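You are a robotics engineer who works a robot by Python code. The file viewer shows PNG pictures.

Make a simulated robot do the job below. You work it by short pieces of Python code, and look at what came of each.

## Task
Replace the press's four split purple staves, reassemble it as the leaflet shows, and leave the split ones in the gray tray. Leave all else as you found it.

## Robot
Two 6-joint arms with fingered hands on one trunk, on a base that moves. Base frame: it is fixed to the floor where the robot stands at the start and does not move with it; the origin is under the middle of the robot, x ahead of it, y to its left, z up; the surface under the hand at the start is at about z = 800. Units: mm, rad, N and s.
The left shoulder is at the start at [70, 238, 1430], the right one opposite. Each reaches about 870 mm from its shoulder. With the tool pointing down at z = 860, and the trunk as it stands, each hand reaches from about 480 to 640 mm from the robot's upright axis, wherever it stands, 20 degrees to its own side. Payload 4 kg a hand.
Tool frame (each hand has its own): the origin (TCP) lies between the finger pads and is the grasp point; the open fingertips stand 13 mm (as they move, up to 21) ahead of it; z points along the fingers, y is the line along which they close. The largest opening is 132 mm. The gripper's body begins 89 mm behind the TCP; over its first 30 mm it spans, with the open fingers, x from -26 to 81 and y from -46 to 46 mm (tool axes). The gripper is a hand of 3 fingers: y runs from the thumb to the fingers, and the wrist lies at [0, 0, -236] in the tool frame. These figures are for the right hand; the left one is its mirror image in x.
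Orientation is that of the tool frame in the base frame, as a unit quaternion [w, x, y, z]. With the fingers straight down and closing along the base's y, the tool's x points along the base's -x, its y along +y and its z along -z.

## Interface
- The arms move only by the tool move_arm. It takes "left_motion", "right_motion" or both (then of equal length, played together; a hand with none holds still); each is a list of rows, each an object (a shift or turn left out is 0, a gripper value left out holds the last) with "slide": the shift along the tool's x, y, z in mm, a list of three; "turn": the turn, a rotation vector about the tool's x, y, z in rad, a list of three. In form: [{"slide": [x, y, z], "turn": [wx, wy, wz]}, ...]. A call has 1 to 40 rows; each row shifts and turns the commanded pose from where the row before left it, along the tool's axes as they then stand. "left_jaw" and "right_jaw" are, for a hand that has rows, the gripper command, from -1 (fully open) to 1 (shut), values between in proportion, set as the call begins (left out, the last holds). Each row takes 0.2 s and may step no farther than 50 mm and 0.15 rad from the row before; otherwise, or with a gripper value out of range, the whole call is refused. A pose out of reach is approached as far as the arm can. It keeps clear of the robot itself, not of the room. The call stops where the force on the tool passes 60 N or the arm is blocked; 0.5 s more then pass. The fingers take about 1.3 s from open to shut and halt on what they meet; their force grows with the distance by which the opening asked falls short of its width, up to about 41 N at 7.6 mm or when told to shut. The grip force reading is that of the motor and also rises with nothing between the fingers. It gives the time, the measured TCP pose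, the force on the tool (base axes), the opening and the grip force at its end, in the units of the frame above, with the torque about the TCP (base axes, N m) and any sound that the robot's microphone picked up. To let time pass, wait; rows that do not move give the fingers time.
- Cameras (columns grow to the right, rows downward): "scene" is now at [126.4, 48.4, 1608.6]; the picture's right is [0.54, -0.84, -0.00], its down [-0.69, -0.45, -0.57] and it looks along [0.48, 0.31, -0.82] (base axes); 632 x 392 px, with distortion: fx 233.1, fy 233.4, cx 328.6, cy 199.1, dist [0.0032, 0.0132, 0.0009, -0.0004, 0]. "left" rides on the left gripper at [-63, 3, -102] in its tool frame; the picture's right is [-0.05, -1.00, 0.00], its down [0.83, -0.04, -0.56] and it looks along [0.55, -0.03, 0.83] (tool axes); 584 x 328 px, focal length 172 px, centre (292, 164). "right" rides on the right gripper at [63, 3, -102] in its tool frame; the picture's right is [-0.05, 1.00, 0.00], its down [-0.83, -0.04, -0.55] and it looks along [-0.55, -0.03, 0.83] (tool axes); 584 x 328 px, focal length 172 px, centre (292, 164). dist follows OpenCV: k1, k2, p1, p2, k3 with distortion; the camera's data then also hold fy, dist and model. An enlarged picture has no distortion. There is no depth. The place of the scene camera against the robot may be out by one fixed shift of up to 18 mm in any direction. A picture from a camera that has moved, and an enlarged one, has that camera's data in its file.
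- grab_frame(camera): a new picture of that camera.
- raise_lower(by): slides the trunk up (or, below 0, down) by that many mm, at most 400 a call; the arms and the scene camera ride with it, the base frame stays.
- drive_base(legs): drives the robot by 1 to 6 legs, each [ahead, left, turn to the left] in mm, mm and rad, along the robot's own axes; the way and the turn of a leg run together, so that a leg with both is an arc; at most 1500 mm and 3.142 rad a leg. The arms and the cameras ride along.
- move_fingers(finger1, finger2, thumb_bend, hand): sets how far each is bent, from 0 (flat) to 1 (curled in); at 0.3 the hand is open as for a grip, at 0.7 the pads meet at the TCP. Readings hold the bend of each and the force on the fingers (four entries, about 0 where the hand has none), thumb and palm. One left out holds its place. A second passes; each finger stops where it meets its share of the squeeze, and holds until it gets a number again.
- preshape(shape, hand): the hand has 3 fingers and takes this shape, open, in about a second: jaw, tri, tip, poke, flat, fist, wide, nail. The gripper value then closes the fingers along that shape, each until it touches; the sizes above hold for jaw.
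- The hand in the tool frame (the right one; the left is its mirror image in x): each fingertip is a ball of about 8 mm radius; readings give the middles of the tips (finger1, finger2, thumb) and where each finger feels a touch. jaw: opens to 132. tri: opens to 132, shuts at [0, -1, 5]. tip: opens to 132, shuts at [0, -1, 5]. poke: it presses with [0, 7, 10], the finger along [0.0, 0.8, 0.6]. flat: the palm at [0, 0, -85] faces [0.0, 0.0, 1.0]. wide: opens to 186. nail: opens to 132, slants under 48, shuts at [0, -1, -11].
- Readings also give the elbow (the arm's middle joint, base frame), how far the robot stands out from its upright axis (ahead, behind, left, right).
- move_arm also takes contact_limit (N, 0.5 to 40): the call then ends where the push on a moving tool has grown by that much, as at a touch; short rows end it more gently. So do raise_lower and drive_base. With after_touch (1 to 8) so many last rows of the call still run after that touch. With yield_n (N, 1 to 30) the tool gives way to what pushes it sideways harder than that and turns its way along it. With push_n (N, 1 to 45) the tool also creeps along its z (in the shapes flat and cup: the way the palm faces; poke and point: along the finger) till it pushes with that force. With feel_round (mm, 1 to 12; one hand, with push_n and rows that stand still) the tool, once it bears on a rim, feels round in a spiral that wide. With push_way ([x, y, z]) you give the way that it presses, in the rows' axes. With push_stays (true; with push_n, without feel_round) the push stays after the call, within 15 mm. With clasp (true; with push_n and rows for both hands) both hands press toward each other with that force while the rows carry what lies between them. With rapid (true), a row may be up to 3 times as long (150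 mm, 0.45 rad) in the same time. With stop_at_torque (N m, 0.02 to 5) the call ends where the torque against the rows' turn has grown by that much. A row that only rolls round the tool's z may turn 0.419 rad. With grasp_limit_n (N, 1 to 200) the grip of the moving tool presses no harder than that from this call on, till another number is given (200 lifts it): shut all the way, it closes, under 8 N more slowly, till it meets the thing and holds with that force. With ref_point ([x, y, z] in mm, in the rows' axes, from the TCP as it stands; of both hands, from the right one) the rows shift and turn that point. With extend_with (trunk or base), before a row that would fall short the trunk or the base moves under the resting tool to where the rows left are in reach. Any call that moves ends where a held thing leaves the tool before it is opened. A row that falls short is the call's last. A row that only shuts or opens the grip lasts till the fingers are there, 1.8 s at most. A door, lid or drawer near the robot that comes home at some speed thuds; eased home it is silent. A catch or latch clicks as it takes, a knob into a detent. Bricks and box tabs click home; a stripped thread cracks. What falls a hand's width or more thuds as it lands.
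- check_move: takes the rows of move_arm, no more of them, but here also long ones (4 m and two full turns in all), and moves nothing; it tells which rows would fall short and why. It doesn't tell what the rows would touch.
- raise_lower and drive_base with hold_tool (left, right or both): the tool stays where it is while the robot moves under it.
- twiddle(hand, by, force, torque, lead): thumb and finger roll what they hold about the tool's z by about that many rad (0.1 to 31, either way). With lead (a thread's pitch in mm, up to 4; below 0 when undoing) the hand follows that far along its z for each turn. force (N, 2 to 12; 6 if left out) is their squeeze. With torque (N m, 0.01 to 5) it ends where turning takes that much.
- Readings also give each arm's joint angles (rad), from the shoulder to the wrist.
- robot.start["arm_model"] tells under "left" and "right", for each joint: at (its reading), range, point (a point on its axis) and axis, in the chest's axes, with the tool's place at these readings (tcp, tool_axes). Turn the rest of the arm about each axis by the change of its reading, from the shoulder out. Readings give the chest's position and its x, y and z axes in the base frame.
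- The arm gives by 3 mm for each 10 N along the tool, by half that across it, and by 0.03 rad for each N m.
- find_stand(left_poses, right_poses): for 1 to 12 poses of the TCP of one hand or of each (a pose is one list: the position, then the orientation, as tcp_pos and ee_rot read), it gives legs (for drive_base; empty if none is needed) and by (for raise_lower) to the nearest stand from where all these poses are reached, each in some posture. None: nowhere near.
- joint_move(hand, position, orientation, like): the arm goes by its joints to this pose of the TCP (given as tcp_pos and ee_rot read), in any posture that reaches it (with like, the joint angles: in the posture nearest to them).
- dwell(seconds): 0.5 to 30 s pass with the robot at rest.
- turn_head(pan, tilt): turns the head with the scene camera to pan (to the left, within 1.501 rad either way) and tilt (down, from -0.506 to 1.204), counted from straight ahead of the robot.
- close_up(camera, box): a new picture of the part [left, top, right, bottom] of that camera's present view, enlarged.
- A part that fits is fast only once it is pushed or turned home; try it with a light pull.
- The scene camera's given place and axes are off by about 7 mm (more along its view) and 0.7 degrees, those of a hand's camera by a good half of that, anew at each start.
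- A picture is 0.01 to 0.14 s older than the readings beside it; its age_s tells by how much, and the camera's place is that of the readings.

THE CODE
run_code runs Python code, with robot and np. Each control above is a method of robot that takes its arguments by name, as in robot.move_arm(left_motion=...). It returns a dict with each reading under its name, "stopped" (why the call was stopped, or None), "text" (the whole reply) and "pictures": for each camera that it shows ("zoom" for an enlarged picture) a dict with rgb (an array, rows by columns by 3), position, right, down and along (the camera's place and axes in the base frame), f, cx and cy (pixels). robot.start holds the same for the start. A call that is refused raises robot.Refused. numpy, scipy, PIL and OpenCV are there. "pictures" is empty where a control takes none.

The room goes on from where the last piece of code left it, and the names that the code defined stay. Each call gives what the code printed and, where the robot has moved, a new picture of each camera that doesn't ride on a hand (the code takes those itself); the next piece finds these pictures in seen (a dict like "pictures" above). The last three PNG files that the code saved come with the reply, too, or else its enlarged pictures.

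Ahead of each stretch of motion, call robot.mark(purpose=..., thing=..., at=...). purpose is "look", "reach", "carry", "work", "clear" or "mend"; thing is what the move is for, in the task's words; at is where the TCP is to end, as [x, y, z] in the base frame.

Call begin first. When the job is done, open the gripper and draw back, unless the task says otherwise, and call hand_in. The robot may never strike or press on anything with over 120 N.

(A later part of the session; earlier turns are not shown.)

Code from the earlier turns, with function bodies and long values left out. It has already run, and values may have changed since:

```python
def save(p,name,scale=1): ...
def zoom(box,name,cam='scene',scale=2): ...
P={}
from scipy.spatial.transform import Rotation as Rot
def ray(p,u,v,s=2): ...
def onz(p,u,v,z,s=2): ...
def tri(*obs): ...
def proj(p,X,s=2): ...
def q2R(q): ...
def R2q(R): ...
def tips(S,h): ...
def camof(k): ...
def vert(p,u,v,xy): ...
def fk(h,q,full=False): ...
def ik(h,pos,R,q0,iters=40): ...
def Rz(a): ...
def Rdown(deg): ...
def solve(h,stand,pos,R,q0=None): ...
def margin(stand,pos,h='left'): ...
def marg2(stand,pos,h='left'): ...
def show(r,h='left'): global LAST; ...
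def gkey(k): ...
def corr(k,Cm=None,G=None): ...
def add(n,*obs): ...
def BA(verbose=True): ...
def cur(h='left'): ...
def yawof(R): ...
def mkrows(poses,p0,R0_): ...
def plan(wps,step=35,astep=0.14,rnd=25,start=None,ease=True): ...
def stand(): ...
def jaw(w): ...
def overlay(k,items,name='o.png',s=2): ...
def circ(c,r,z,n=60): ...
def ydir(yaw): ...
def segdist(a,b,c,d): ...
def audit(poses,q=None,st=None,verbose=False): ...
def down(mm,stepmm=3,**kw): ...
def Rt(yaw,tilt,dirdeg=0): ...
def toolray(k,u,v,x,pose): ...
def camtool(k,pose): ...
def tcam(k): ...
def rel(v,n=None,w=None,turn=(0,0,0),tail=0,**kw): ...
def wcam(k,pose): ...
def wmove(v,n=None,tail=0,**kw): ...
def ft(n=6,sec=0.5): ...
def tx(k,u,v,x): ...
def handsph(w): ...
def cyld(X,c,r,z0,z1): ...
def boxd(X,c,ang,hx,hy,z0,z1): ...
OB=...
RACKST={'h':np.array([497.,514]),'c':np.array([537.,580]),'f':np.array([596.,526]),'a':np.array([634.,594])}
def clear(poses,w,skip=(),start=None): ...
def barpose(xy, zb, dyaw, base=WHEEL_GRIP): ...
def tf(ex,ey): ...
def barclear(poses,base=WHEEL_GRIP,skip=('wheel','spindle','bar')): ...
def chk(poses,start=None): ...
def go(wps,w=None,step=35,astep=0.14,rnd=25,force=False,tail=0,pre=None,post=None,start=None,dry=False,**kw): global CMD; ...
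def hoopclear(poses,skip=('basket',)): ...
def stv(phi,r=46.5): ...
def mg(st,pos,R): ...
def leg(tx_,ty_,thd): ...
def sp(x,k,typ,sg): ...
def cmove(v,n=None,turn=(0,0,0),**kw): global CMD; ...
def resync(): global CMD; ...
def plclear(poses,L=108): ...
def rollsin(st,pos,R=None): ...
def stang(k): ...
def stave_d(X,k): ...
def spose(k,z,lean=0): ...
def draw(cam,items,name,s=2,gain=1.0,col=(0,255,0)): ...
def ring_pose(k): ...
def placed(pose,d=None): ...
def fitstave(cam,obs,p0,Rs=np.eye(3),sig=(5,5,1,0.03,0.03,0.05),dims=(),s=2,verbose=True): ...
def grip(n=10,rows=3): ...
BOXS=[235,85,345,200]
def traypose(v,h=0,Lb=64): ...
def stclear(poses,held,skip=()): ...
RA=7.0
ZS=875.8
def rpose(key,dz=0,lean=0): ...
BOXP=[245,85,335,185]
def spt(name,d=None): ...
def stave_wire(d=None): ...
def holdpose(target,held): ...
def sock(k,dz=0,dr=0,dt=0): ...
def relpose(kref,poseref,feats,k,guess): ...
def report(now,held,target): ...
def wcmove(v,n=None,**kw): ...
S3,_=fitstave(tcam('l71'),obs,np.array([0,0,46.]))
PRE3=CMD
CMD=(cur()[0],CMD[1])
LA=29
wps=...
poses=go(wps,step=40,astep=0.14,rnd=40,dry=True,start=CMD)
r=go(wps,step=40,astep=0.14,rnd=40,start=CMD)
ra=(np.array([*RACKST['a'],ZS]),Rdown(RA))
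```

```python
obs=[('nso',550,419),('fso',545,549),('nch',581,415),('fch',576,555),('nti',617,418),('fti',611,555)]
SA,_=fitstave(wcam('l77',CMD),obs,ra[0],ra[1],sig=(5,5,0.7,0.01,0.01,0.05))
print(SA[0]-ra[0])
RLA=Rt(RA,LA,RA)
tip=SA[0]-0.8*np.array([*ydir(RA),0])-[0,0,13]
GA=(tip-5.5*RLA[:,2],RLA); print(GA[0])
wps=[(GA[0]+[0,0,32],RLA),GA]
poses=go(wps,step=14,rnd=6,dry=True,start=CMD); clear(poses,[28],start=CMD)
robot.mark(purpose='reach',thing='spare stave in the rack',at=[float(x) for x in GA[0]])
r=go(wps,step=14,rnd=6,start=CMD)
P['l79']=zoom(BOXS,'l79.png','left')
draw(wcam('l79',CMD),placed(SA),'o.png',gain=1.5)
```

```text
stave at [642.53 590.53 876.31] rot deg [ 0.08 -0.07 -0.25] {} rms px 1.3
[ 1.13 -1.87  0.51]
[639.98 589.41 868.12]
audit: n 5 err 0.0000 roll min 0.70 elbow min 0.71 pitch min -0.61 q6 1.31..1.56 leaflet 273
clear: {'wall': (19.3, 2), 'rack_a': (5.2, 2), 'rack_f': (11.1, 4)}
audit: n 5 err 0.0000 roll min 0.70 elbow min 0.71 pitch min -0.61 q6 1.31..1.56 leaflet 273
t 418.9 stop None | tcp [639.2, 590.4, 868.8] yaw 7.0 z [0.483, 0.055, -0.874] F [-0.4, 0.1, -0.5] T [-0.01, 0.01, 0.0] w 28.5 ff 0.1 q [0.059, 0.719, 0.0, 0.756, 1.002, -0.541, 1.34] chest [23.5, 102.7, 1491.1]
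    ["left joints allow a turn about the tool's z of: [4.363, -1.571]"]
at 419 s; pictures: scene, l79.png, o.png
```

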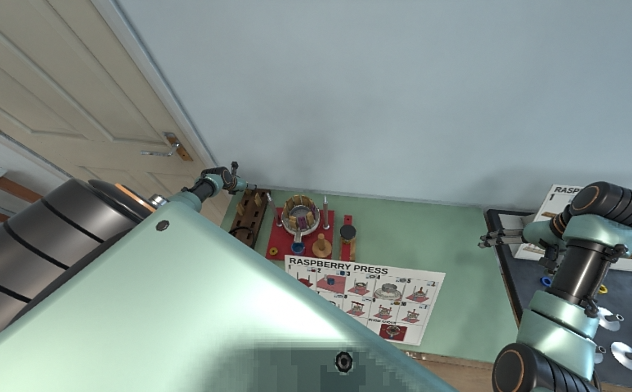

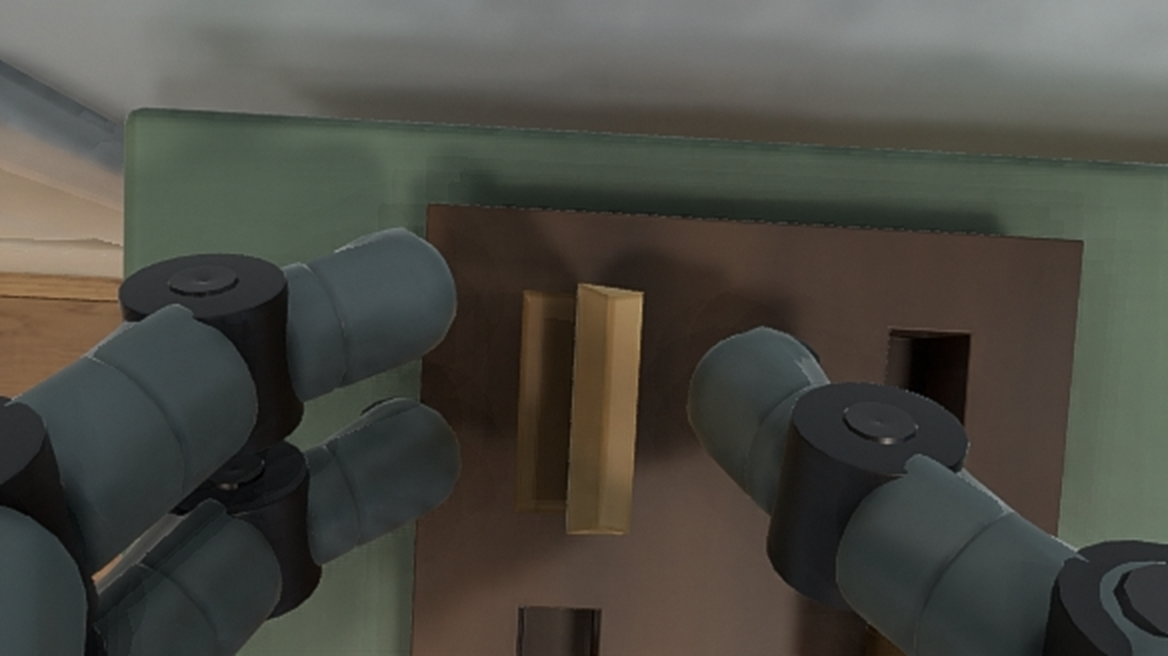

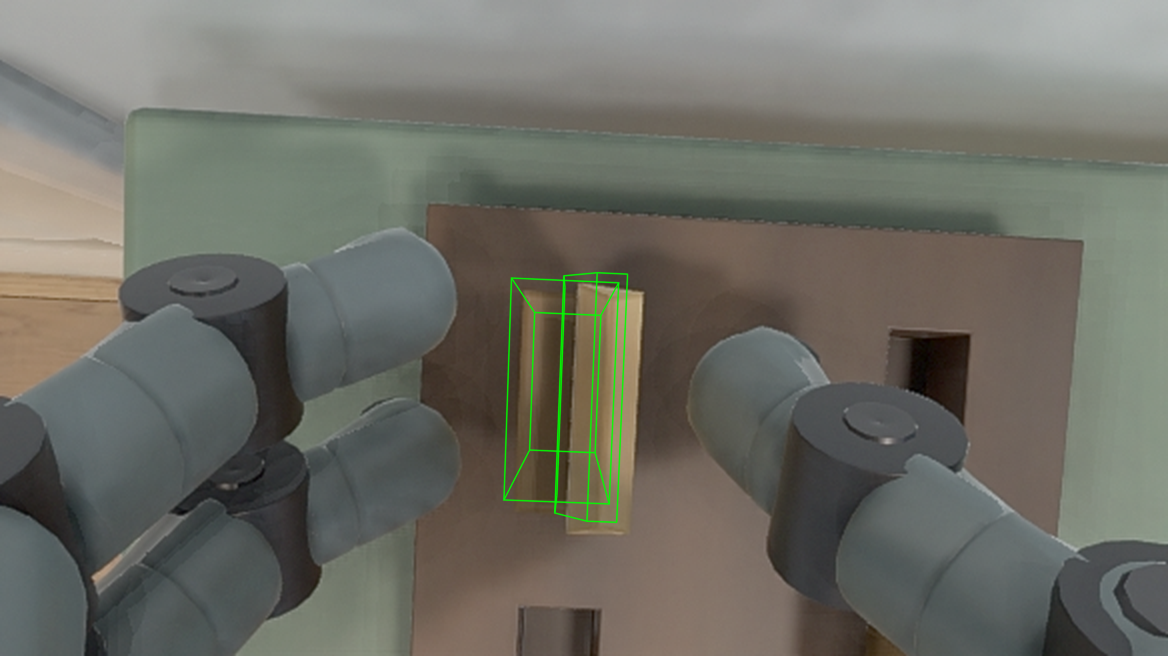

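```python
r=wcmove((-1.0,-0.9,0),n=1,tail=2,left_jaw=1,grasp_limit_n=12); print(r['left_fingertips'],r['left_touch'],r['left_finger forces'],r.get('left_mean force'))
robot.mark(purpose='carry',thing='spare stave',at=[float(x) for x in CMD[0]+[0,0,26]])
r=wcmove((0,0,26),n=4,contact_limit=8); print(r['left_fingertips'],r['left_touch'],r['left_finger forces'])
P['l80']=zoom(BOXS,'l80.png','left')
```

```text
t 420.0 stop None | tcp [637.6, 591.2, 868.6] yaw 7.0 z [0.483, 0.055, -0.874] F [-0.1, 0.7, -0.1] T [0.03, -0.01, -0.03] w 7.0 ff 12.3 q [0.049, 0.721, 0.0, 0.773, 0.991, -0.541, 1.358] chest [23.3, 102.6, 1491.1]
    ["left joints allow a turn about the tool's z of: [4.363, -1.571]"]
[[-12.1, 10.8, 6.2], [11.8, 12.2, 6.4], [-0.4, -13.7, 4.3]] [[-10.7, 4.8, 5.6], [11.2, 6.8, 5.9], [0.3, -6.9, 3.7]] [1.9, 1.3, 0.1, 0.1, 3.2, 0.0] [-0.35, -0.23, 0.3]
t 421.4 stop None | tcp [637.3, 588.8, 895.4] yaw 7.0 z [0.483, 0.055, -0.874] F [-0.4, -0.3, -1.5] T [0.03, -0.01, -0.01] w 7.7 ff 12.4 q [-0.049, 0.782, 0.0, 0.942, 0.941, -0.59, 1.524] chest [23.5, 102.7, 1491.1]
    ["left joints allow a turn about the tool's z of: [4.538, -1.396]"]
[[-11.9, 11.3, 4.8], [11.7, 12.5, 4.8], [0.5, -12.7, 4.5]] [[-10.6, 5.2, 5.4], [12.1, 6.2, 5.2], [0.0, -5.7, 3.6]] [5.8, 5.0, 0.0, 0.0, 10.9, 0.0]
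at 421 s; pictures: scene, l80.png
```

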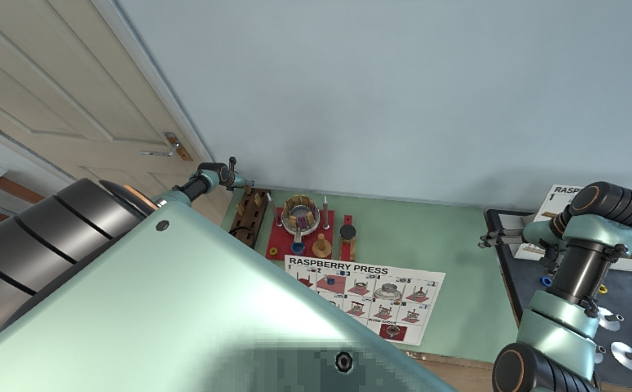

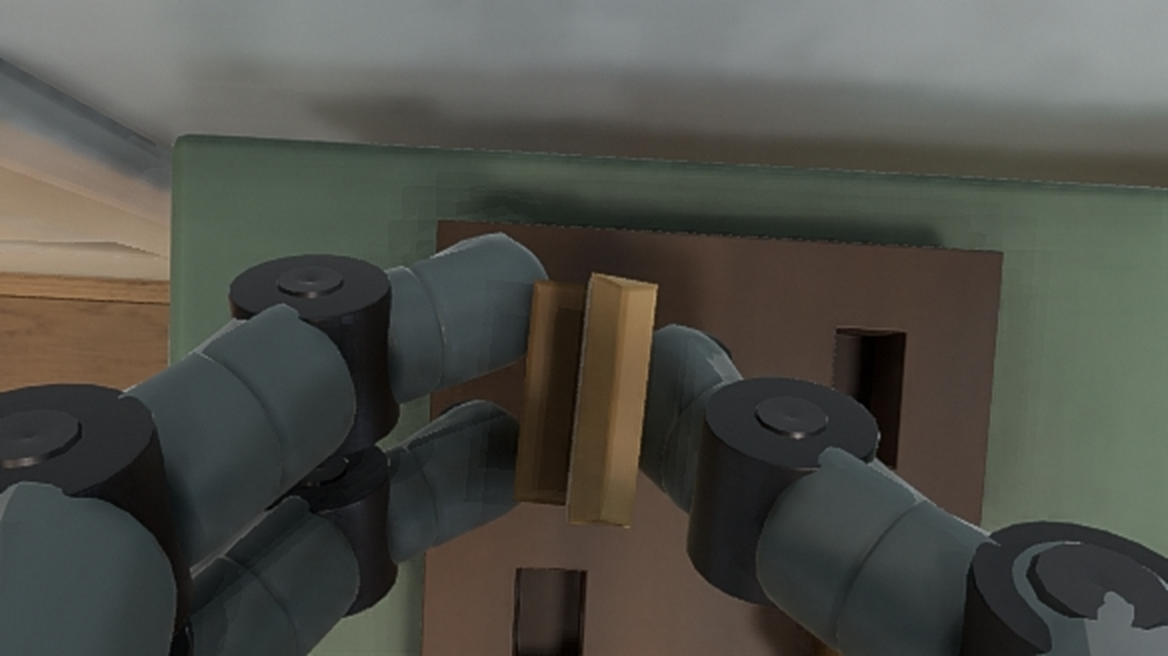

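```python
Rrel=RLA.T@Rdown(RA); p0=RLA.T@(SA[0]-GA[0])
o79=[('nso',524,290),('fso',517,510),('nch',579,283),('fch',567,533),('nto',615,291),('nti',643,292),('fti',630,533)]
o80=[('nso',535,281),('fso',515,500),('nch',592,273),('fch',567,522),('nto',628,282),('nti',658,283),('fti',629,526)]
F79,_=fitstave(tcam('l79'),o79,p0,Rrel,sig=(5,5,1,0.1,0.1,0.1))
F80,_=fitstave(tcam('l80'),o80,p0,Rrel,sig=(5,5,1,0.1,0.1,0.1))
print(p0)
P['l81']=zoom([272,115,312,182],'l81.png','left')
draw(tcam('l81'),placed(F80),'o.png',gain=1.5)
```

```text
stave at [-5.38 -0.66 -6.68] rot deg [ 0.01 -0.59  0.15] {} rms px 3.0
stave at [-6.17 -1.13 -6.45] rot deg [-0.33  0.55  3.44] {} rms px 2.8
[-6.3   0.8  -5.87]
at 421 s; pictures: l81.png, o.png
```

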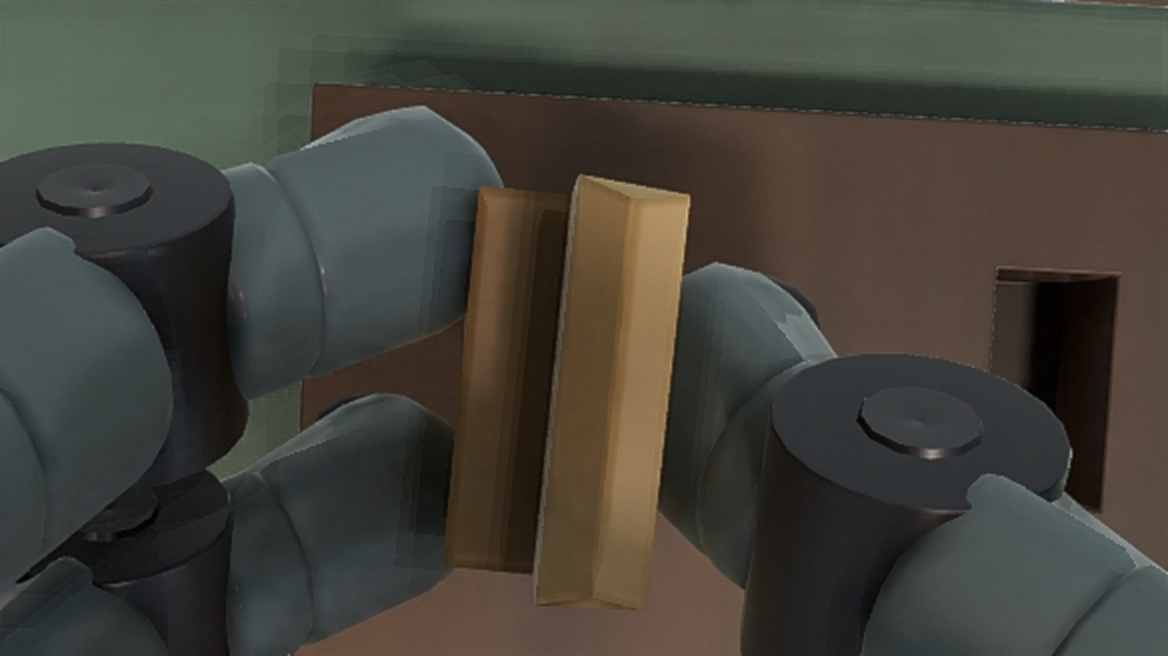

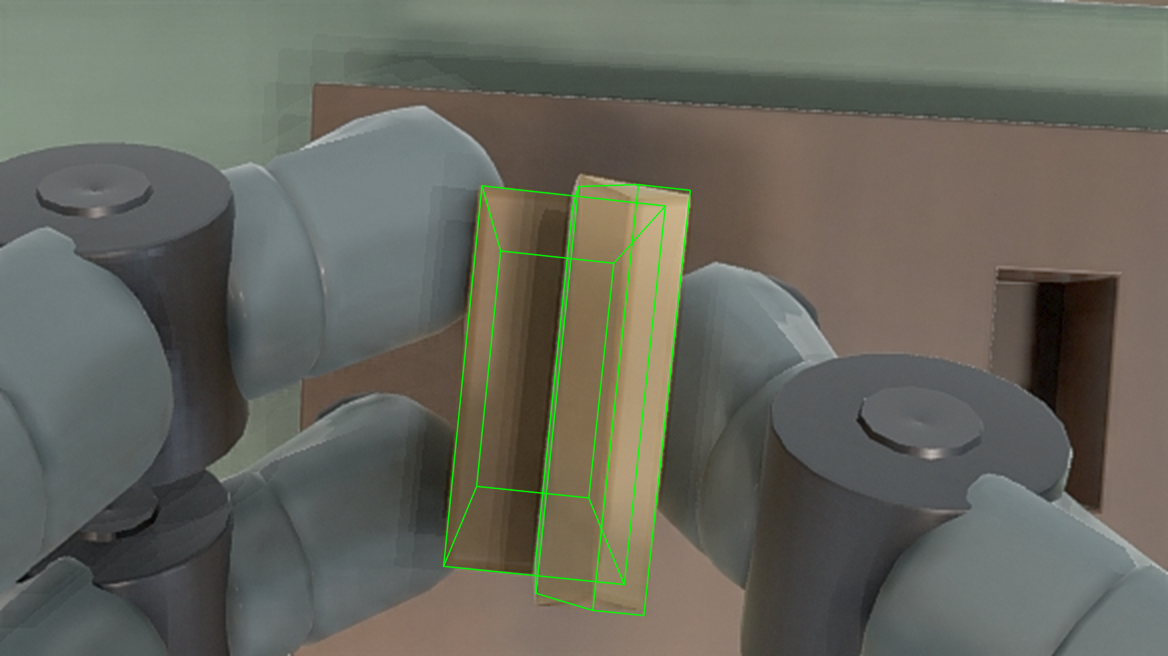

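```python
HELD3=(F80[0],Rrel@Rot.from_rotvec(np.radians([-0.3,0.8,3.3])).as_matrix())
OB.pop('rack_a',None)
a=holdpose(sock(3,44,55),HELD3); b=holdpose(sock(3,36,0),HELD3); c=holdpose(sock(3,24,0),HELD3)
print(a[0],b[0],c[0],yawof(c[1]))
wps=[([615,585,965],CMD[1]),([480,490,985],Rt(25,LA,25)),a,b,c]
poses=go(wps,step=30,astep=0.12,rnd=25,dry=True,start=CMD)
clear(poses,[8],start=CMD); stclear([CMD]+poses,HELD3)
for p,R in poses: print(p,round(yawof(R),1),np.round(rollsin(stand(),p,R),2))
```

```text
[465.68 390.48 987.33] [504.91 351.93 979.33] [504.91 351.93 967.33] 48.797832696831065
audit: n 15 err 0.0001 roll min 0.20 elbow min 1.01 pitch min -1.50 q6 1.59..3.16 leaflet 105
left hand would fall short: row 7, 8, 9 (row 7: joint 6 at its end (1 is at the shoulder); short by 7.0 mm and 0.017 rad; another posture of the arm reaches the last pose; with extend_with the robot looks for a place from which the rows are in reach)
clear: {'wall': (21.6, 0), 'postL': (26.5, 10), 'st2': (7.9, 14), 'st4': (8.3, 14), 'st5': (22.5, 14)}
stave clear {'st2': (5.1, 14), 'st4': (5.1, 14), 'sieve': (3.8, 14), 'pan': (8.0, 14)}
[634.34 587.83 907.83] 7.0 [  0.72 585.51]
[625.06 586.47 935.27] 7.0 [  0.78 561.76]
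[611.75 581.62 959.98] 7.0 [  0.85 535.93]
[589.09 566.76 968.84] 10.5 [  0.89 506.55]
[565.55 550.2  972.33] 13.6 [  0.91 480.12]
[542.01 533.63 975.81] 16.7 [  0.93 454.64]
[518.47 517.07 979.3 ] 19.9 [  0.94 430.22]
[495.13 500.23 982.76] 23.3 [  0.93 406.94]
[479.14 476.58 985.16] 28.6 [  0.87 387.52]
[474.05 448.66 985.97] 34.9 [  0.73 377.7 ]
[470.06 420.89 986.62] 41.5 [  0.57 373.45]
[469.13 400.21 986.7 ] 48.2 [  0.42 376.31]
[481.39 375.14 984.13] 48.8 [  0.3  386.64]
[501.79 355.   979.84] 48.8 [  0.22 404.2 ]
[504.91 351.93 967.33] 48.8 [  0.2  416.04]
at 421 s; pictures: scene
```

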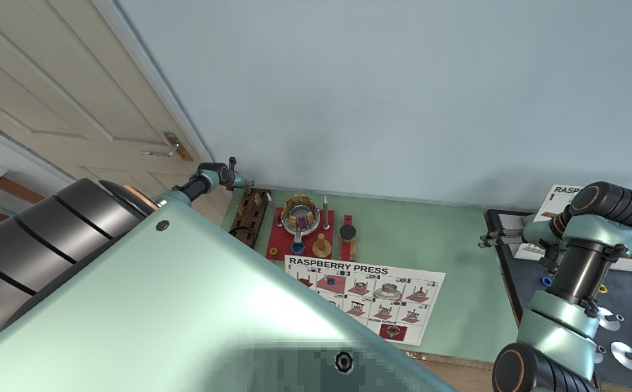

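```python
a=holdpose(sock(3,32,45),HELD3); b=holdpose(sock(3,30,0),HELD3); c=holdpose(sock(3,24,0),HELD3)
for wps in ([([628,575,935],CMD[1]),([590,510,965],Rt(15,LA,15)),([490,470,960],Rt(25,LA,25)),a,b,c],
            [([615,580,930],CMD[1]),([560,540,945],Rt(18,LA,18)),([480,470,955],Rt(30,LA,30)),a,b,c],
            [([620,580,950],CMD[1]),([570,520,962],Rt(18,LA,18)),([490,470,958],Rt(28,LA,28)),a,b,c]):
    poses=go(wps,step=30,astep=0.12,rnd=25,dry=True,start=CMD)
    clear(poses,[8],start=CMD); stclear([CMD]+poses,HELD3)
    print([round(rollsin(stand(),p,R)[0],2) for p,R in poses])
```

```text
audit: n 14 err 0.0001 roll min 0.20 elbow min 1.02 pitch min -1.48 q6 1.61..2.92 leaflet 105
clear: {'wall': (21.5, 0), 'postL': (6.7, 7), 'st2': (7.8, 13), 'st4': (6.6, 13), 'st5': (22.5, 13)}
stave clear {'rack_f': (1.3, 3), 'pan': (8.0, 13), 'st2': (5.1, 13), 'st4': (5.1, 13), 'sieve': (3.8, 13)}
[0.72, 0.77, 0.79, 0.8, 0.81, 0.81, 0.8, 0.77, 0.68, 0.56, 0.43, 0.31, 0.23, 0.2]
audit: n 13 err 0.0001 roll min 0.20 elbow min 1.03 pitch min -1.48 q6 1.61..2.95 leaflet 105
clear: {'wall': (22.5, 0), 'postL': (18.9, 7), 'st2': (7.8, 12), 'st4': (6.5, 12), 'st5': (22.5, 12)}
stave clear {'rack_f': (13.2, 3), 'pan': (8.0, 12), 'st2': (5.1, 12), 'st4': (5.1, 12), 'sieve': (3.8, 12)}
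[0.72, 0.78, 0.8, 0.82, 0.82, 0.8, 0.77, 0.71, 0.58, 0.44, 0.32, 0.23, 0.2]
audit: n 14 err 0.0001 roll min 0.20 elbow min 1.02 pitch min -1.48 q6 1.60..2.92 leaflet 105
clear: {'wall': (21.6, 0), 'postL': (10.6, 7), 'st2': (7.8, 13), 'st4': (6.6, 13), 'st5': (22.5, 13)}
stave clear {'rack_f': (6.1, 4), 'pan': (8.0, 13), 'st2': (5.1, 13), 'st4': (5.1, 13), 'sieve': (3.8, 13)}
[0.72, 0.78, 0.82, 0.83, 0.83, 0.82, 0.8, 0.77, 0.69, 0.56, 0.42, 0.31, 0.23, 0.2]
at 421 s; pictures: scene
```

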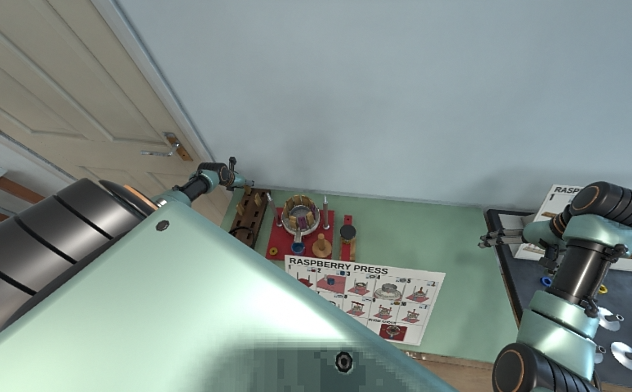

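```python
wps=[([615,583,935],CMD[1]),([558,542,950],Rt(16,LA,16)),([478,470,957],Rt(26,LA,26)),a,b,c]
poses=go(wps,step=26,astep=0.11,rnd=25,dry=True,start=CMD)
clear(poses,[8],start=CMD); stclear([CMD]+poses,HELD3)
robot.mark(purpose='carry',thing='spare stave',at=[float(x) for x in holdpose(sock(3),HELD3)[0]])
r=go(wps,step=26,astep=0.11,rnd=25,start=CMD)
P['l82']=zoom([225,75,365,205],'l82.png','left')
P['s82']=zoom([278,190,324,240],'s82.png')
held_w=(CMD[0]+CMD[1]@HELD3[0],CMD[1]@HELD3[1])
draw(wcam('l82',CMD),sum([placed(ring_pose(k)) for k in (0,1,2,4,5)],[])+placed(held_w),'o.png',gain=1.4)
```

```text
audit: n 16 err 0.0001 roll min 0.20 elbow min 1.01 pitch min -1.48 q6 1.59..2.94 leaflet 105
clear: {'wall': (22.0, 0), 'postL': (24.0, 8), 'st2': (7.8, 15), 'st4': (7.0, 15), 'st5': (22.5, 15)}
stave clear {'rack_f': (18.3, 4), 'pan': (8.0, 15), 'st2': (5.1, 15), 'st4': (5.1, 15), 'sieve': (3.8, 15)}
audit: n 16 err 0.0001 roll min 0.20 elbow min 1.01 pitch min -1.48 q6 1.59..2.94 leaflet 105
t 425.2 stop None | tcp [503.3, 351.1, 968.0] yaw 49.0 z [0.328, 0.371, -0.869] F [-0.1, -0.4, -0.6] T [0.0, 0.02, 0.05] w 7.6 ff 11.5 q [-0.278, 0.199, 0.0, 1.927, -0.298, -1.473, 2.833] chest [24.0, 101.4, 1492.4]
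    ["left joints allow a turn about the tool's z of: [5.76, -0.175]"]
at 425 s; pictures: scene, l82.png, s82.png, o.png
```

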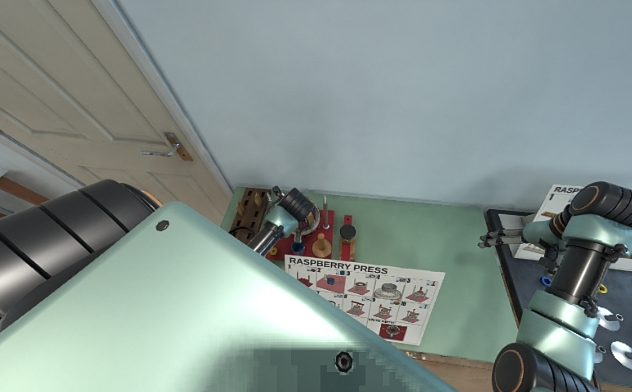

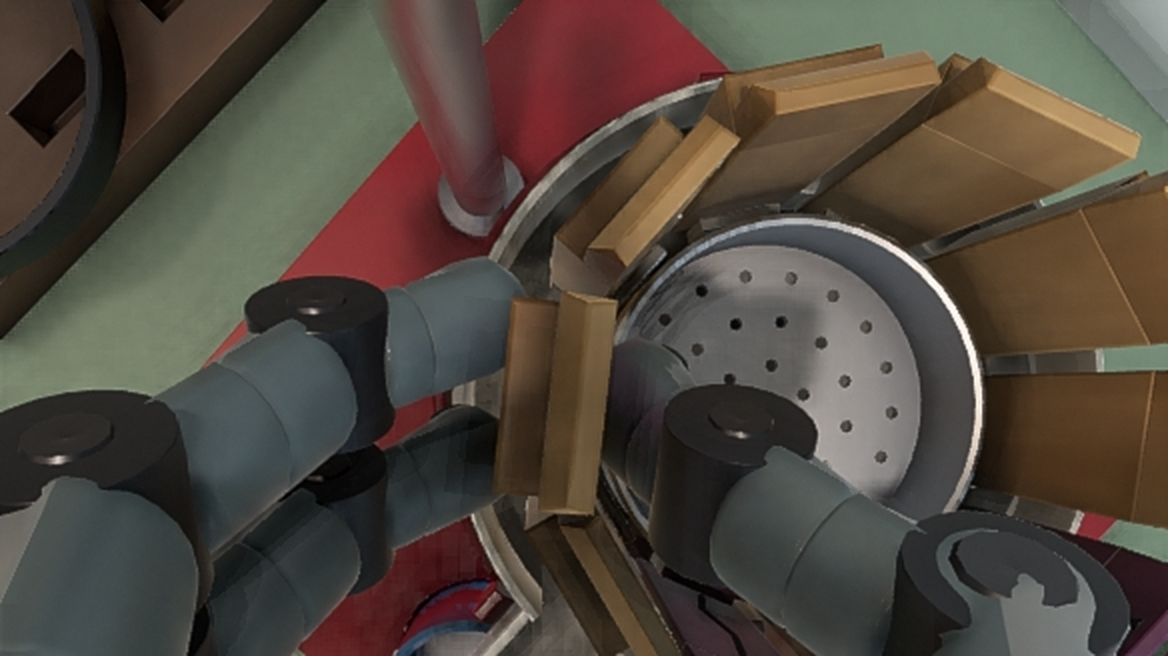

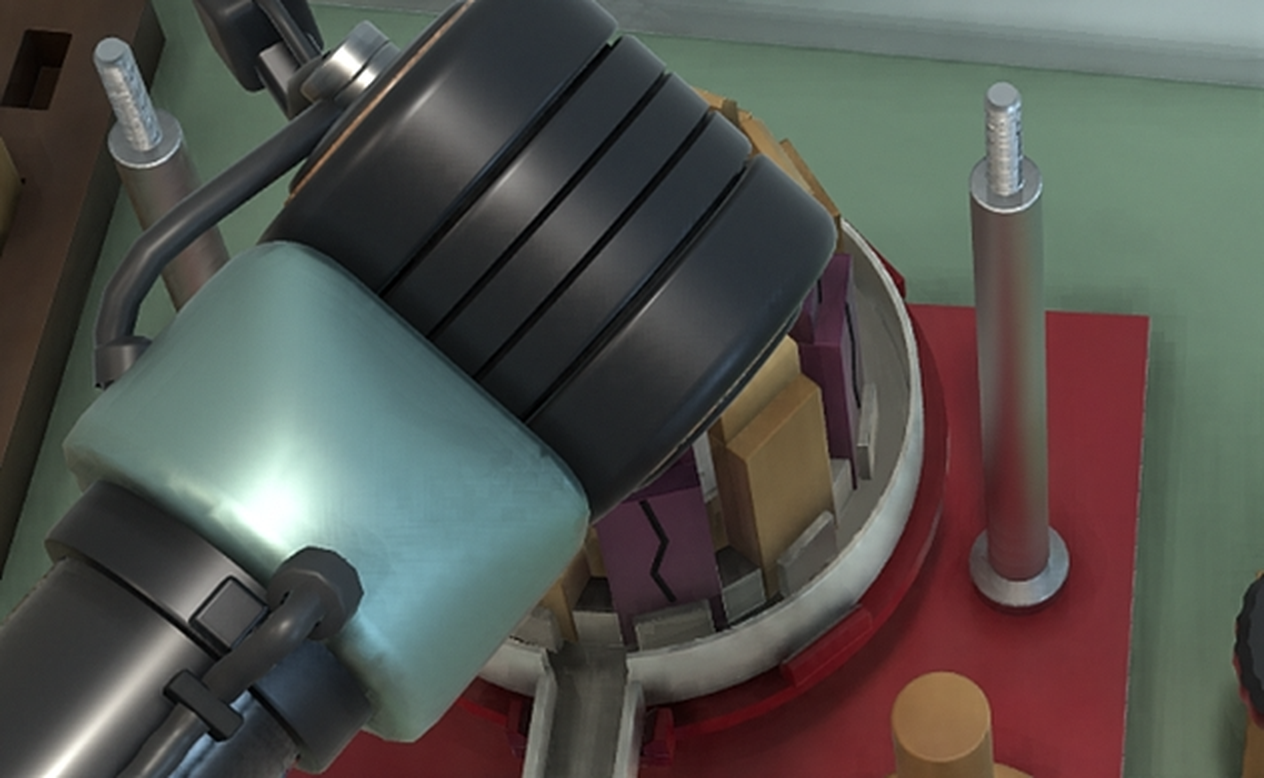

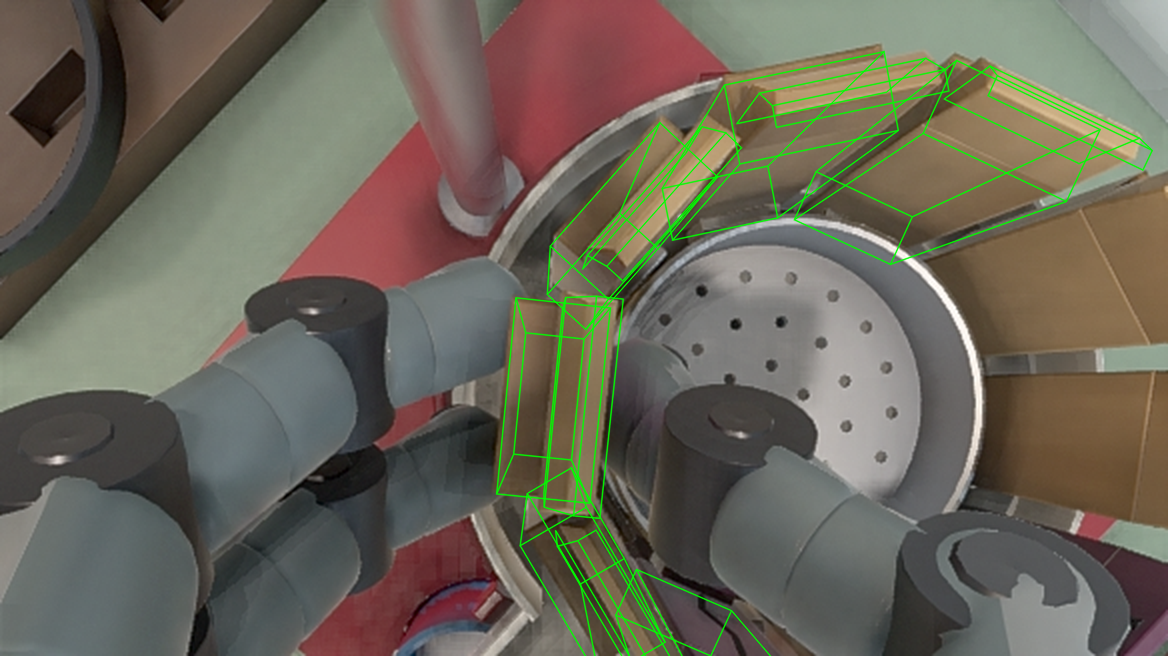

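```python
H71=np.array([(856,167),(871,112),(909,148),(893,202),(840,220),(803,187),(817,132),(888,54),(938,79),(964,128),(960,185),(928,235),(880,265),(826,270),(779,249),(751,205),(749,150),(779,97),(828,60),(961,13),(1001,54),(1020,107),(1019,165),(999,220),(964,267),(917,299),(865,318),(812,317),(764,301),(725,268),(700,224)],float)
H82=np.array([(701,290),(745,276),(791,278),(833,295),(866,327),(886,367),(892,412),(881,457),(665,319),(736,324),(781,322),(821,343),(845,381),(846,426),(697,349),(771,365),(803,394),(730,379)],float)
c71=wcam('l71',PRE3)
for zs in (884,887,890):
    X=np.array([onz(c71,u,v,zs) for u,v in H71]); d=X[:,:2]-X[0,:2]
    print(zs,X[0],np.round(np.hypot(*d.T),1)); 
print(np.round(np.degrees(np.arctan2(d[:,1],d[:,0])),0))
X2=np.array([onz(wcam('l82',CMD),u,v,887) for u,v in H82]); 
X=np.array([onz(c71,u,v,887) for u,v in H71]); d2=X2[:,:2]-X[0,:2]
print(np.round(np.hypot(*d2.T),1),np.round(np.degrees(np.arctan2(d2[:,1],d2[:,0])),0))
print('stave 3 in l71 frame',PRE3[0]+PRE3[1]@S3[0],'foot',PRE3[0]+PRE3[1]@(S3[0]+S3[1]@[0,0,68]),'model',ring_pose(3)[0])
```

```text
884 [545.51 317.4  884.  ] [ 0.  10.3 10.2 10.5 10.5 10.4 10.4 20.5 20.6 20.6 20.7 20.7 20.8 20.8 20.9 20.8 20.9 20.4 20.7 31.1 31.1 31.  31.  31.  31.3 31.1 31.5 31.1 31.2 31.1 31.2]
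887 [545.58 318.52 887.  ] [ 0.  10.1 10.1 10.3 10.3 10.3 10.3 20.3 20.3 20.3 20.4 20.5 20.5 20.6 20.6 20.5 20.6 20.1 20.4 30.6 30.7 30.5 30.5 30.6 30.9 30.7 31.  30.7 30.8 30.7 30.8]
890 [545.65 319.63 890.  ] [ 0.  10.   9.9 10.2 10.2 10.1 10.1 20.  20.  20.  20.1 20.2 20.3 20.3 20.3 20.2 20.3 19.8 20.1 30.2 30.2 30.1 30.1 30.2 30.5 30.2 30.6 30.3 30.3 30.2 30.3]
[   0.   40.  -21.  -82. -141.  160.  100.   40.   10.  -21.  -51.  -81. -111. -141. -171.  159.  130.   99.   70.   19.   -1.  -21.  -41.  -61.  -81. -101.
 -121. -141. -161.  179.  159.]
[31.6 30.9 30.2 29.7 29.  28.6 28.7 28.7 32.  21.  20.  19.  18.6 18.4 21.9 10.   8.4 11.6] [ 83.  63.  43.  23.   2. -19. -40. -62. 102.  74.  45.  14. -19. -52. 103.  51. -15. 106.]
stave 3 in l71 frame [509.31 352.15 950.17] foot [510.88 353.87 882.21] model [507.14 352.83 952.  ]
at 425 s; pictures: none, as the robot has not moved
```

```python
def holefeats(kref,poseref,Href,k,pose,Hnow,zs=887):
    X=np.array([onz(wcam(kref,poseref),u,v,zs) for u,v in Href]); X2=np.array([onz(wcam(k,pose),u,v,zs) for u,v in Hnow])
    sh=np.zeros(2)
    for it in range(3):
        D=np.linalg.norm(X2[:,None,:2]+sh-X[None,:,:2],axis=2); j=D.argmin(1); ok=D.min(1)<4.2
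        sh=np.median(X[j[ok],:2]-X2[ok,:2],axis=0)
    print('matched',ok.sum(),'shift',sh)
    return [(*Href[j[i]],zs,*Hnow[i]) for i in range(len(Hnow)) if ok[i]]
sh=[onz(c71,*uv,952) for uv in [(553,206),(641,207),(546,369)]]
T3c=(sh[1]+sh[2])/2; print('stave 3 shoulder centre',T3c,np.linalg.norm(sh[0]-sh[1]),np.linalg.norm(sh[0]-sh[2]))
for zs in (884,887,890):
    f=holefeats('l71',PRE3,H71,'l82',CMD,H82,zs)+[(583,120,952,553,237),(665,216,970,626,266),(800,61,970,740,140)]*3
    now=relpose('l71',PRE3,f,'l82',CMD)
    o82=[('nso',512,298),('fso',495,491),('nch',562,291),('fch',540,510),('nto',591,300),('nti',617,300),('fti',593,515)]
    F82,_=fitstave(tcam('l82'),o82,p0,Rrel,sig=(5,5,1,0.1,0.1,0.1))
    report(now,F82,(T3c,ring_pose(3)[1]))
```

```text
stave 3 shoulder centre [509.85 352.68 952.  ] 11.702153561679307 23.982011462474546
matched 14 shift [ 0.79 -1.89]
relpose [ 1.51 -1.15  0.02] [-0.32  0.34 -0.26] rms 0.5
stave at [-6.13 -0.75 -5.98] rot deg [0.35 0.05 3.22] {} rms px 2.4
foot - socket (tangential, radial, down): [  0.97  -0.2  -23.58] rot deg [ 0.62 -0.29  0.18]
matched 14 shift [ 1.43 -1.3 ]
relpose [ 1.55 -1.24 -0.29] [-0.01 -0.02 -0.08] rms 0.5
stave at [-6.13 -0.75 -5.98] rot deg [0.35 0.05 3.22] {} rms px 2.4
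foot - socket (tangential, radial, down): [  0.5   -0.32 -23.3 ] rot deg [ 0.66 -0.77  0.01]
matched 14 shift [ 2.07 -0.71]
relpose [ 1.6  -1.32 -0.63] [ 0.32 -0.4   0.11] rms 0.5
stave at [-6.13 -0.75 -5.98] rot deg [0.35 0.05 3.22] {} rms px 2.4
foot - socket (tangential, radial, down): [  0.    -0.45 -22.99] rot deg [ 0.7  -1.27 -0.18]
at 425 s; pictures: none, as the robot has not moved
```

```python
Rk=ring_pose(3)[1]; z0=cur()[0][2]
robot.mark(purpose='work',thing='spare stave',at=[float(x) for x in CMD[0]-[0,0,23.5]])
def insert(dlat,total=28,lim=2.5,stepmm=2):
    global CMD
    R=CMD[1]; rows=[{'slide':[float(x) for x in R.T@(np.array(dlat)+[0,0,-stepmm])]}]+[{'slide':[float(x) for x in R.T@np.array([0,0,-stepmm])]}]*(int(total/stepmm)-1)
    r=robot.move_arm(left_motion=rows,contact_limit=lim); show(r)
    CMD=(cur()[0],CMD[1]); return r
r=insert(Rk@np.array([-0.5,0.3,0]))
print('went down',z0-cur()[0][2])
P['l83']=zoom([225,75,365,205],'l83.png','left')
```

```text
t 427.0 stop stopped in row 6 (left hand): the force on the tool changed by as much as was asked; the commanded pose now lies on the row's line, as far along as the tool got | tcp [503.9, 353.2, 959.5] yaw 49.0 z [0.328, 0.371, -0.869] F [-0.2, -1.3, 1.1] T [-0.01, 0.01, 0.01] w 7.6 ff 11.7 q [-0.279, 0.201, 0.0, 1.901, -0.298, -1.445, 2.843] chest [24.4, 101.0, 1492.4]
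    ["left joints allow a turn about the tool's z of: [5.76, -0.175]", "stopped in row 6 (left hand): the force on the tool changed by as much as was asked; the commanded pose now lies on the row's line, as far along as the tool got"]
went down 8.5
at 427 s; pictures: scene, l83.png
```

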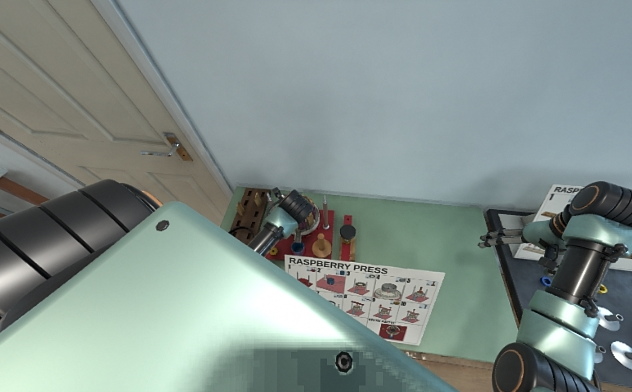

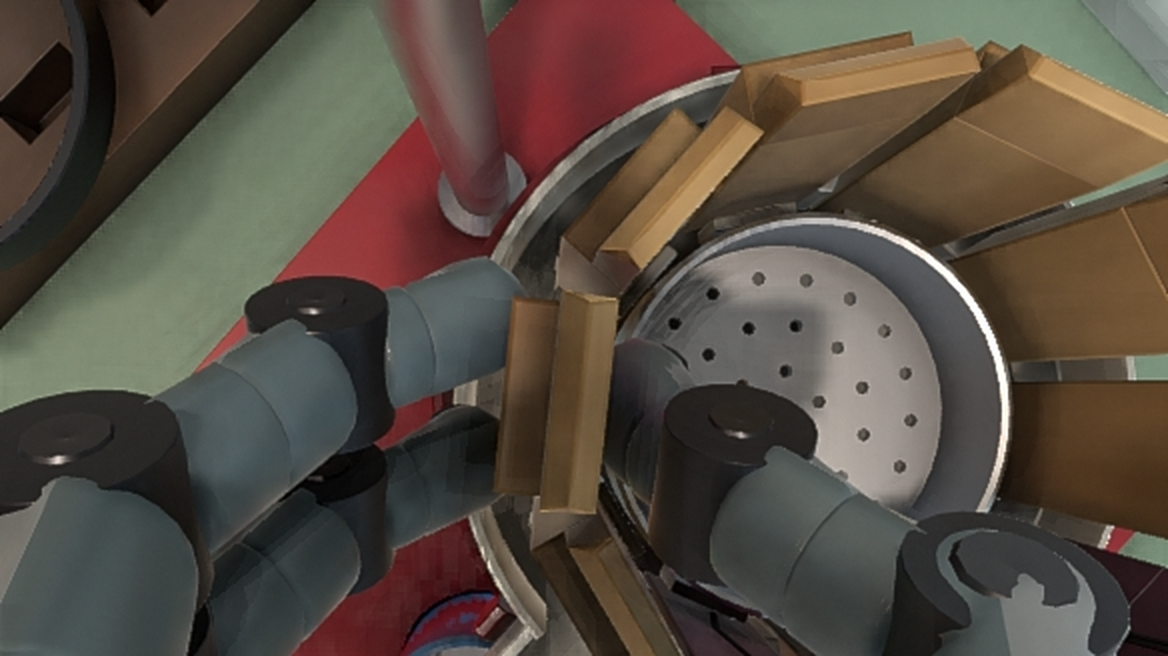

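```python
r=robot.dwell(seconds=0.8); show(r); print(r.get('left_mean force'), r['left_fingertips'], r['left_finger forces'])
H83=np.array([(712,294),(758,278),(806,280),(850,299),(884,330),(905,373),(910,420),(899,466),(674,323),(748,328),(796,326),(837,347),(862,387),(864,434),(708,354),(785,371),(819,401)],float)
f=holefeats('l71',PRE3,H71,'l83',CMD,H83,887)+[(583,120,952,561,235),(665,216,970,642,268),(800,61,970,764,132)]*3
now=relpose('l71',PRE3,f,'l83',CMD)
o83=[('nso',512,298),('fso',495,489),('nch',562,290),('fch',540,508),('nto',591,298),('nti',618,299),('fti',594,513)]
F83,_=fitstave(tcam('l83'),o83,p0,Rrel,sig=(5,5,1,0.1,0.1,0.1))
report(now,F83,(T3c,ring_pose(3)[1]))
P['l84']=zoom([272,115,312,182],'l84.png','left')
```

```text
t 427.8 stop None | tcp [503.8, 353.3, 959.5] yaw 48.9 z [0.331, 0.369, -0.868] F [0.4, -0.5, 0.7] T [0.0, 0.02, 0.06] w 7.6 ff 12.3 q [-0.279, 0.201, 0.0, 1.901, -0.298, -1.445, 2.843] chest [24.3, 100.9, 1492.4]
[0.05, 0.01, 0.47] [[-11.9, 11.3, 4.8], [11.7, 12.5, 4.8], [0.0, -11.8, 3.2]] [5.9, 5.0, 0.1, 0.1, 11.0, 0.1]
matched 13 shift [ 2.54 -0.72]
relpose [ 2.58 -0.85 -0.86] [-0.07 -0.09  0.05] rms 0.6
stave at [-6.07 -0.72 -5.63] rot deg [0.07 0.26 3.22] {} rms px 2.4
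foot - socket (tangential, radial, down): [ -0.58   1.09 -14.55] rot deg [ 0.47 -0.56 -0.13]
at 428 s; pictures: scene, l84.png
```

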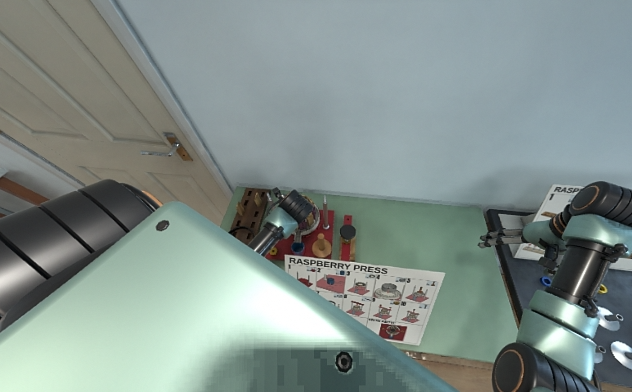

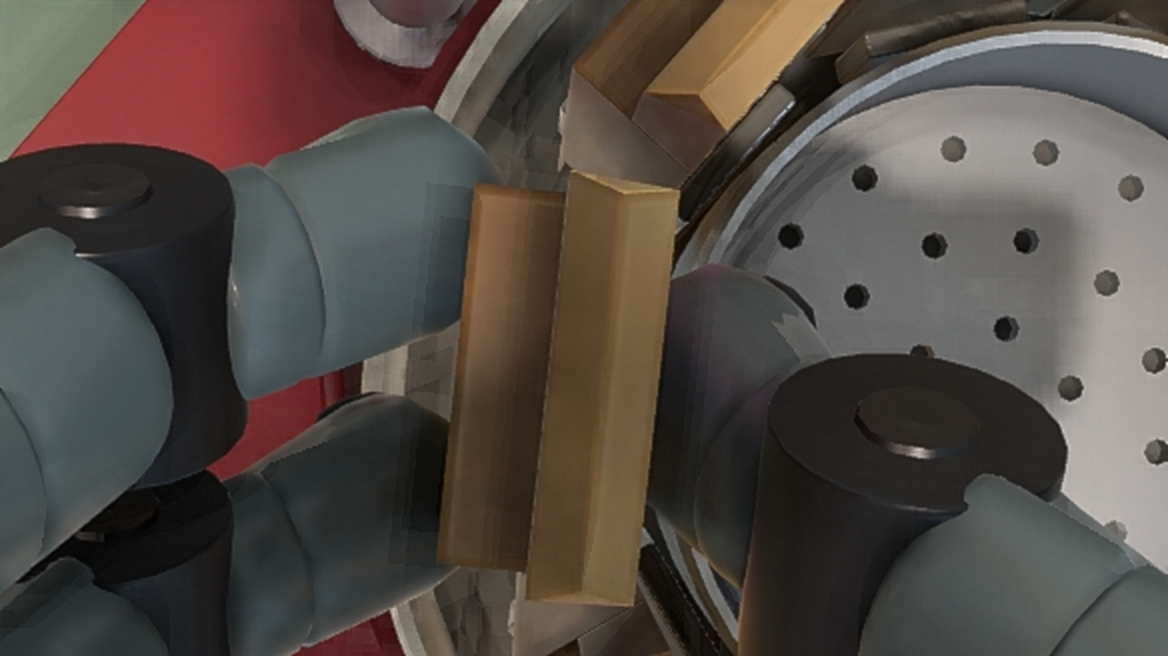

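```python
R=CMD[1]; z0=cur()[0][2]
d=Rk@np.array([0.5,-1.3,0])
rows=[{'slide':[float(x) for x in R.T@(d+[0,0,0.6])]},{}]+[{'slide':[float(x) for x in R.T@np.array([0,0,-2.])]}]*10
r=robot.move_arm(left_motion=rows,contact_limit=2.5); show(r); CMD=(cur()[0],CMD[1])
print('went down',z0-cur()[0][2])
P['l85']=zoom([225,75,365,205],'l85.png','left')
```

```text
t 431.1 stop stopped in row 12 (left hand): the force on the tool changed by as much as was asked; the commanded pose now lies on the row's line, as far along as the tool got | tcp [504.8, 350.2, 941.6] yaw 48.8 z [0.33, 0.369, -0.869] F [-0.3, -0.5, 0.2] T [0.04, -0.03, 0.06] w 7.7 ff 12.5 q [-0.271, 0.18, 0.0, 1.84, -0.319, -1.393, 2.852] chest [24.4, 101.0, 1492.4]
    ["left joints allow a turn about the tool's z of: [5.76, 0.0]", "stopped in row 12 (left hand): the force on the tool changed by as much as was asked; the commanded pose now lies on the row's line, as far along as the tool got"]
went down 17.899999999999977
at 431 s; pictures: scene, l85.png
```

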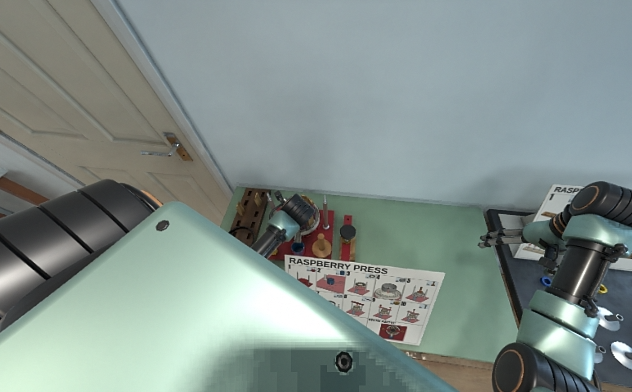

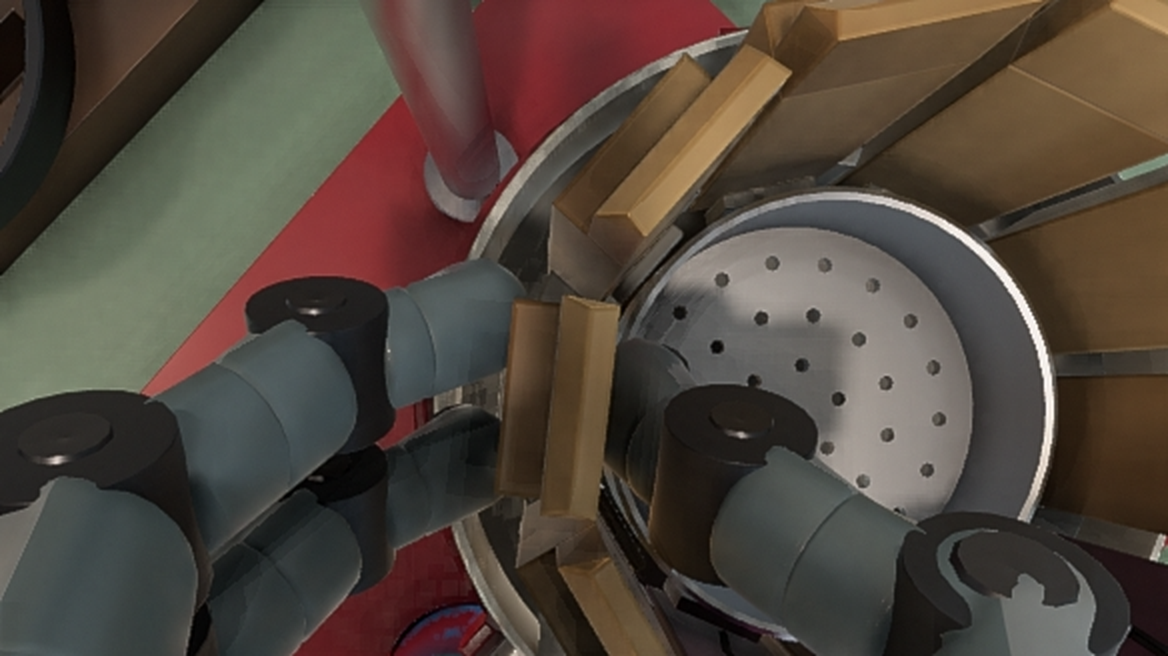

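```python
OB['st3']=(lambda k: (lambda X: stave_d(X,k)))(3)
p1,R1=CMD
def spose2(k,z,yaw): return spose(k,z)[0],Rdown(yaw)
wps=[(p1+[0,0,42],R1),([514,338,1000],Rt(20,12,40)),([514,325,1002],-40),([510,312,1002],-110),([504,302,1001],-180),spose(5,998)]
poses=go(wps,step=16,astep=0.148,rnd=12,dry=True,start=CMD)
clear(poses,[28],start=CMD); print(len(poses))
```

```text
audit: n 39 err 0.0001 roll min 0.18 elbow min 1.84 pitch min -1.77 q6 -2.20..2.84 leaflet 92
clear: {'pan': (25.1, 0), 'st2': (13.9, 1), 'st4': (14.3, 1), 'st5': (14.3, 0), 'st6': (15.2, 0), 'st7': (24.2, 0), 'sieve': (17.4, 0), 'st3': (7.5, 1), 'postL': (18.5, 8), 'st1': (30.0, 11)}
39
at 431 s; pictures: scene
```

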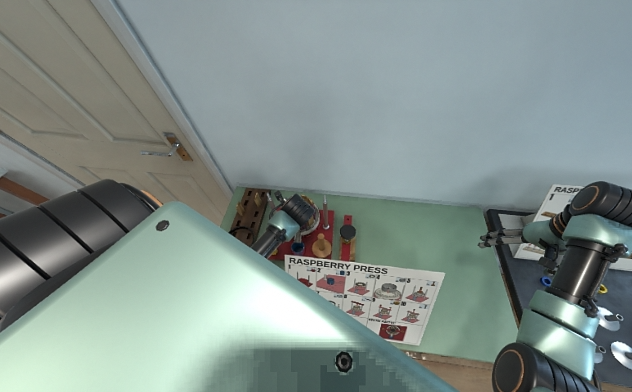

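```python
robot.mark(purpose='clear',thing='new stave in the press',at=[float(x) for x in p1+[0,0,42]])
r=robot.move_arm(left_motion=[{}]*2,left_jaw=jaw(28)); show(r)
robot.mark(purpose='reach',thing='third split purple stave',at=[float(x) for x in spose(5,998)[0]])
r=go(wps,step=16,astep=0.148,rnd=12,start=CMD)
PRE5=CMD
P['l86']=zoom(BOXP,'l86.png','left')
P['l87']=zoom([150,0,430,240],'l87.png','left')
draw(wcam('l87',CMD),sum([placed(ring_pose(k)) for k in range(10)],[]),'o.png',gain=1.3)
```

```text
t 432.4 stop None | tcp [504.7, 351.9, 942.5] yaw 48.8 z [0.328, 0.368, -0.87] F [-0.2, 0.6, 0.5] T [0.01, -0.02, 0.01] w 27.2 ff 0.1 q [-0.274, 0.183, 0.0, 1.84, -0.318, -1.391, 2.854] chest [24.4, 101.0, 1492.4]
    ["left joints allow a turn about the tool's z of: [5.76, 0.0]"]
audit: n 39 err 0.0001 roll min 0.18 elbow min 1.84 pitch min -1.77 q6 -2.20..2.84 leaflet 92
t 440.6 stop None | tcp [498.4, 295.9, 999.0] yaw 117.2 z [0.002, 0.003, -1.0] F [-0.3, 0.6, -0.7] T [-0.03, 0.0, 0.05] w 27.4 ff 0.0 q [-0.094, 0.415, 0.0, 1.902, 0.421, -1.778, -2.201] chest [23.4, 101.6, 1492.1]
    ["left joints allow a turn about the tool's z of: [0.698, -5.061]"]
at 441 s; pictures: scene, l86.png, l87.png, o.png
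```

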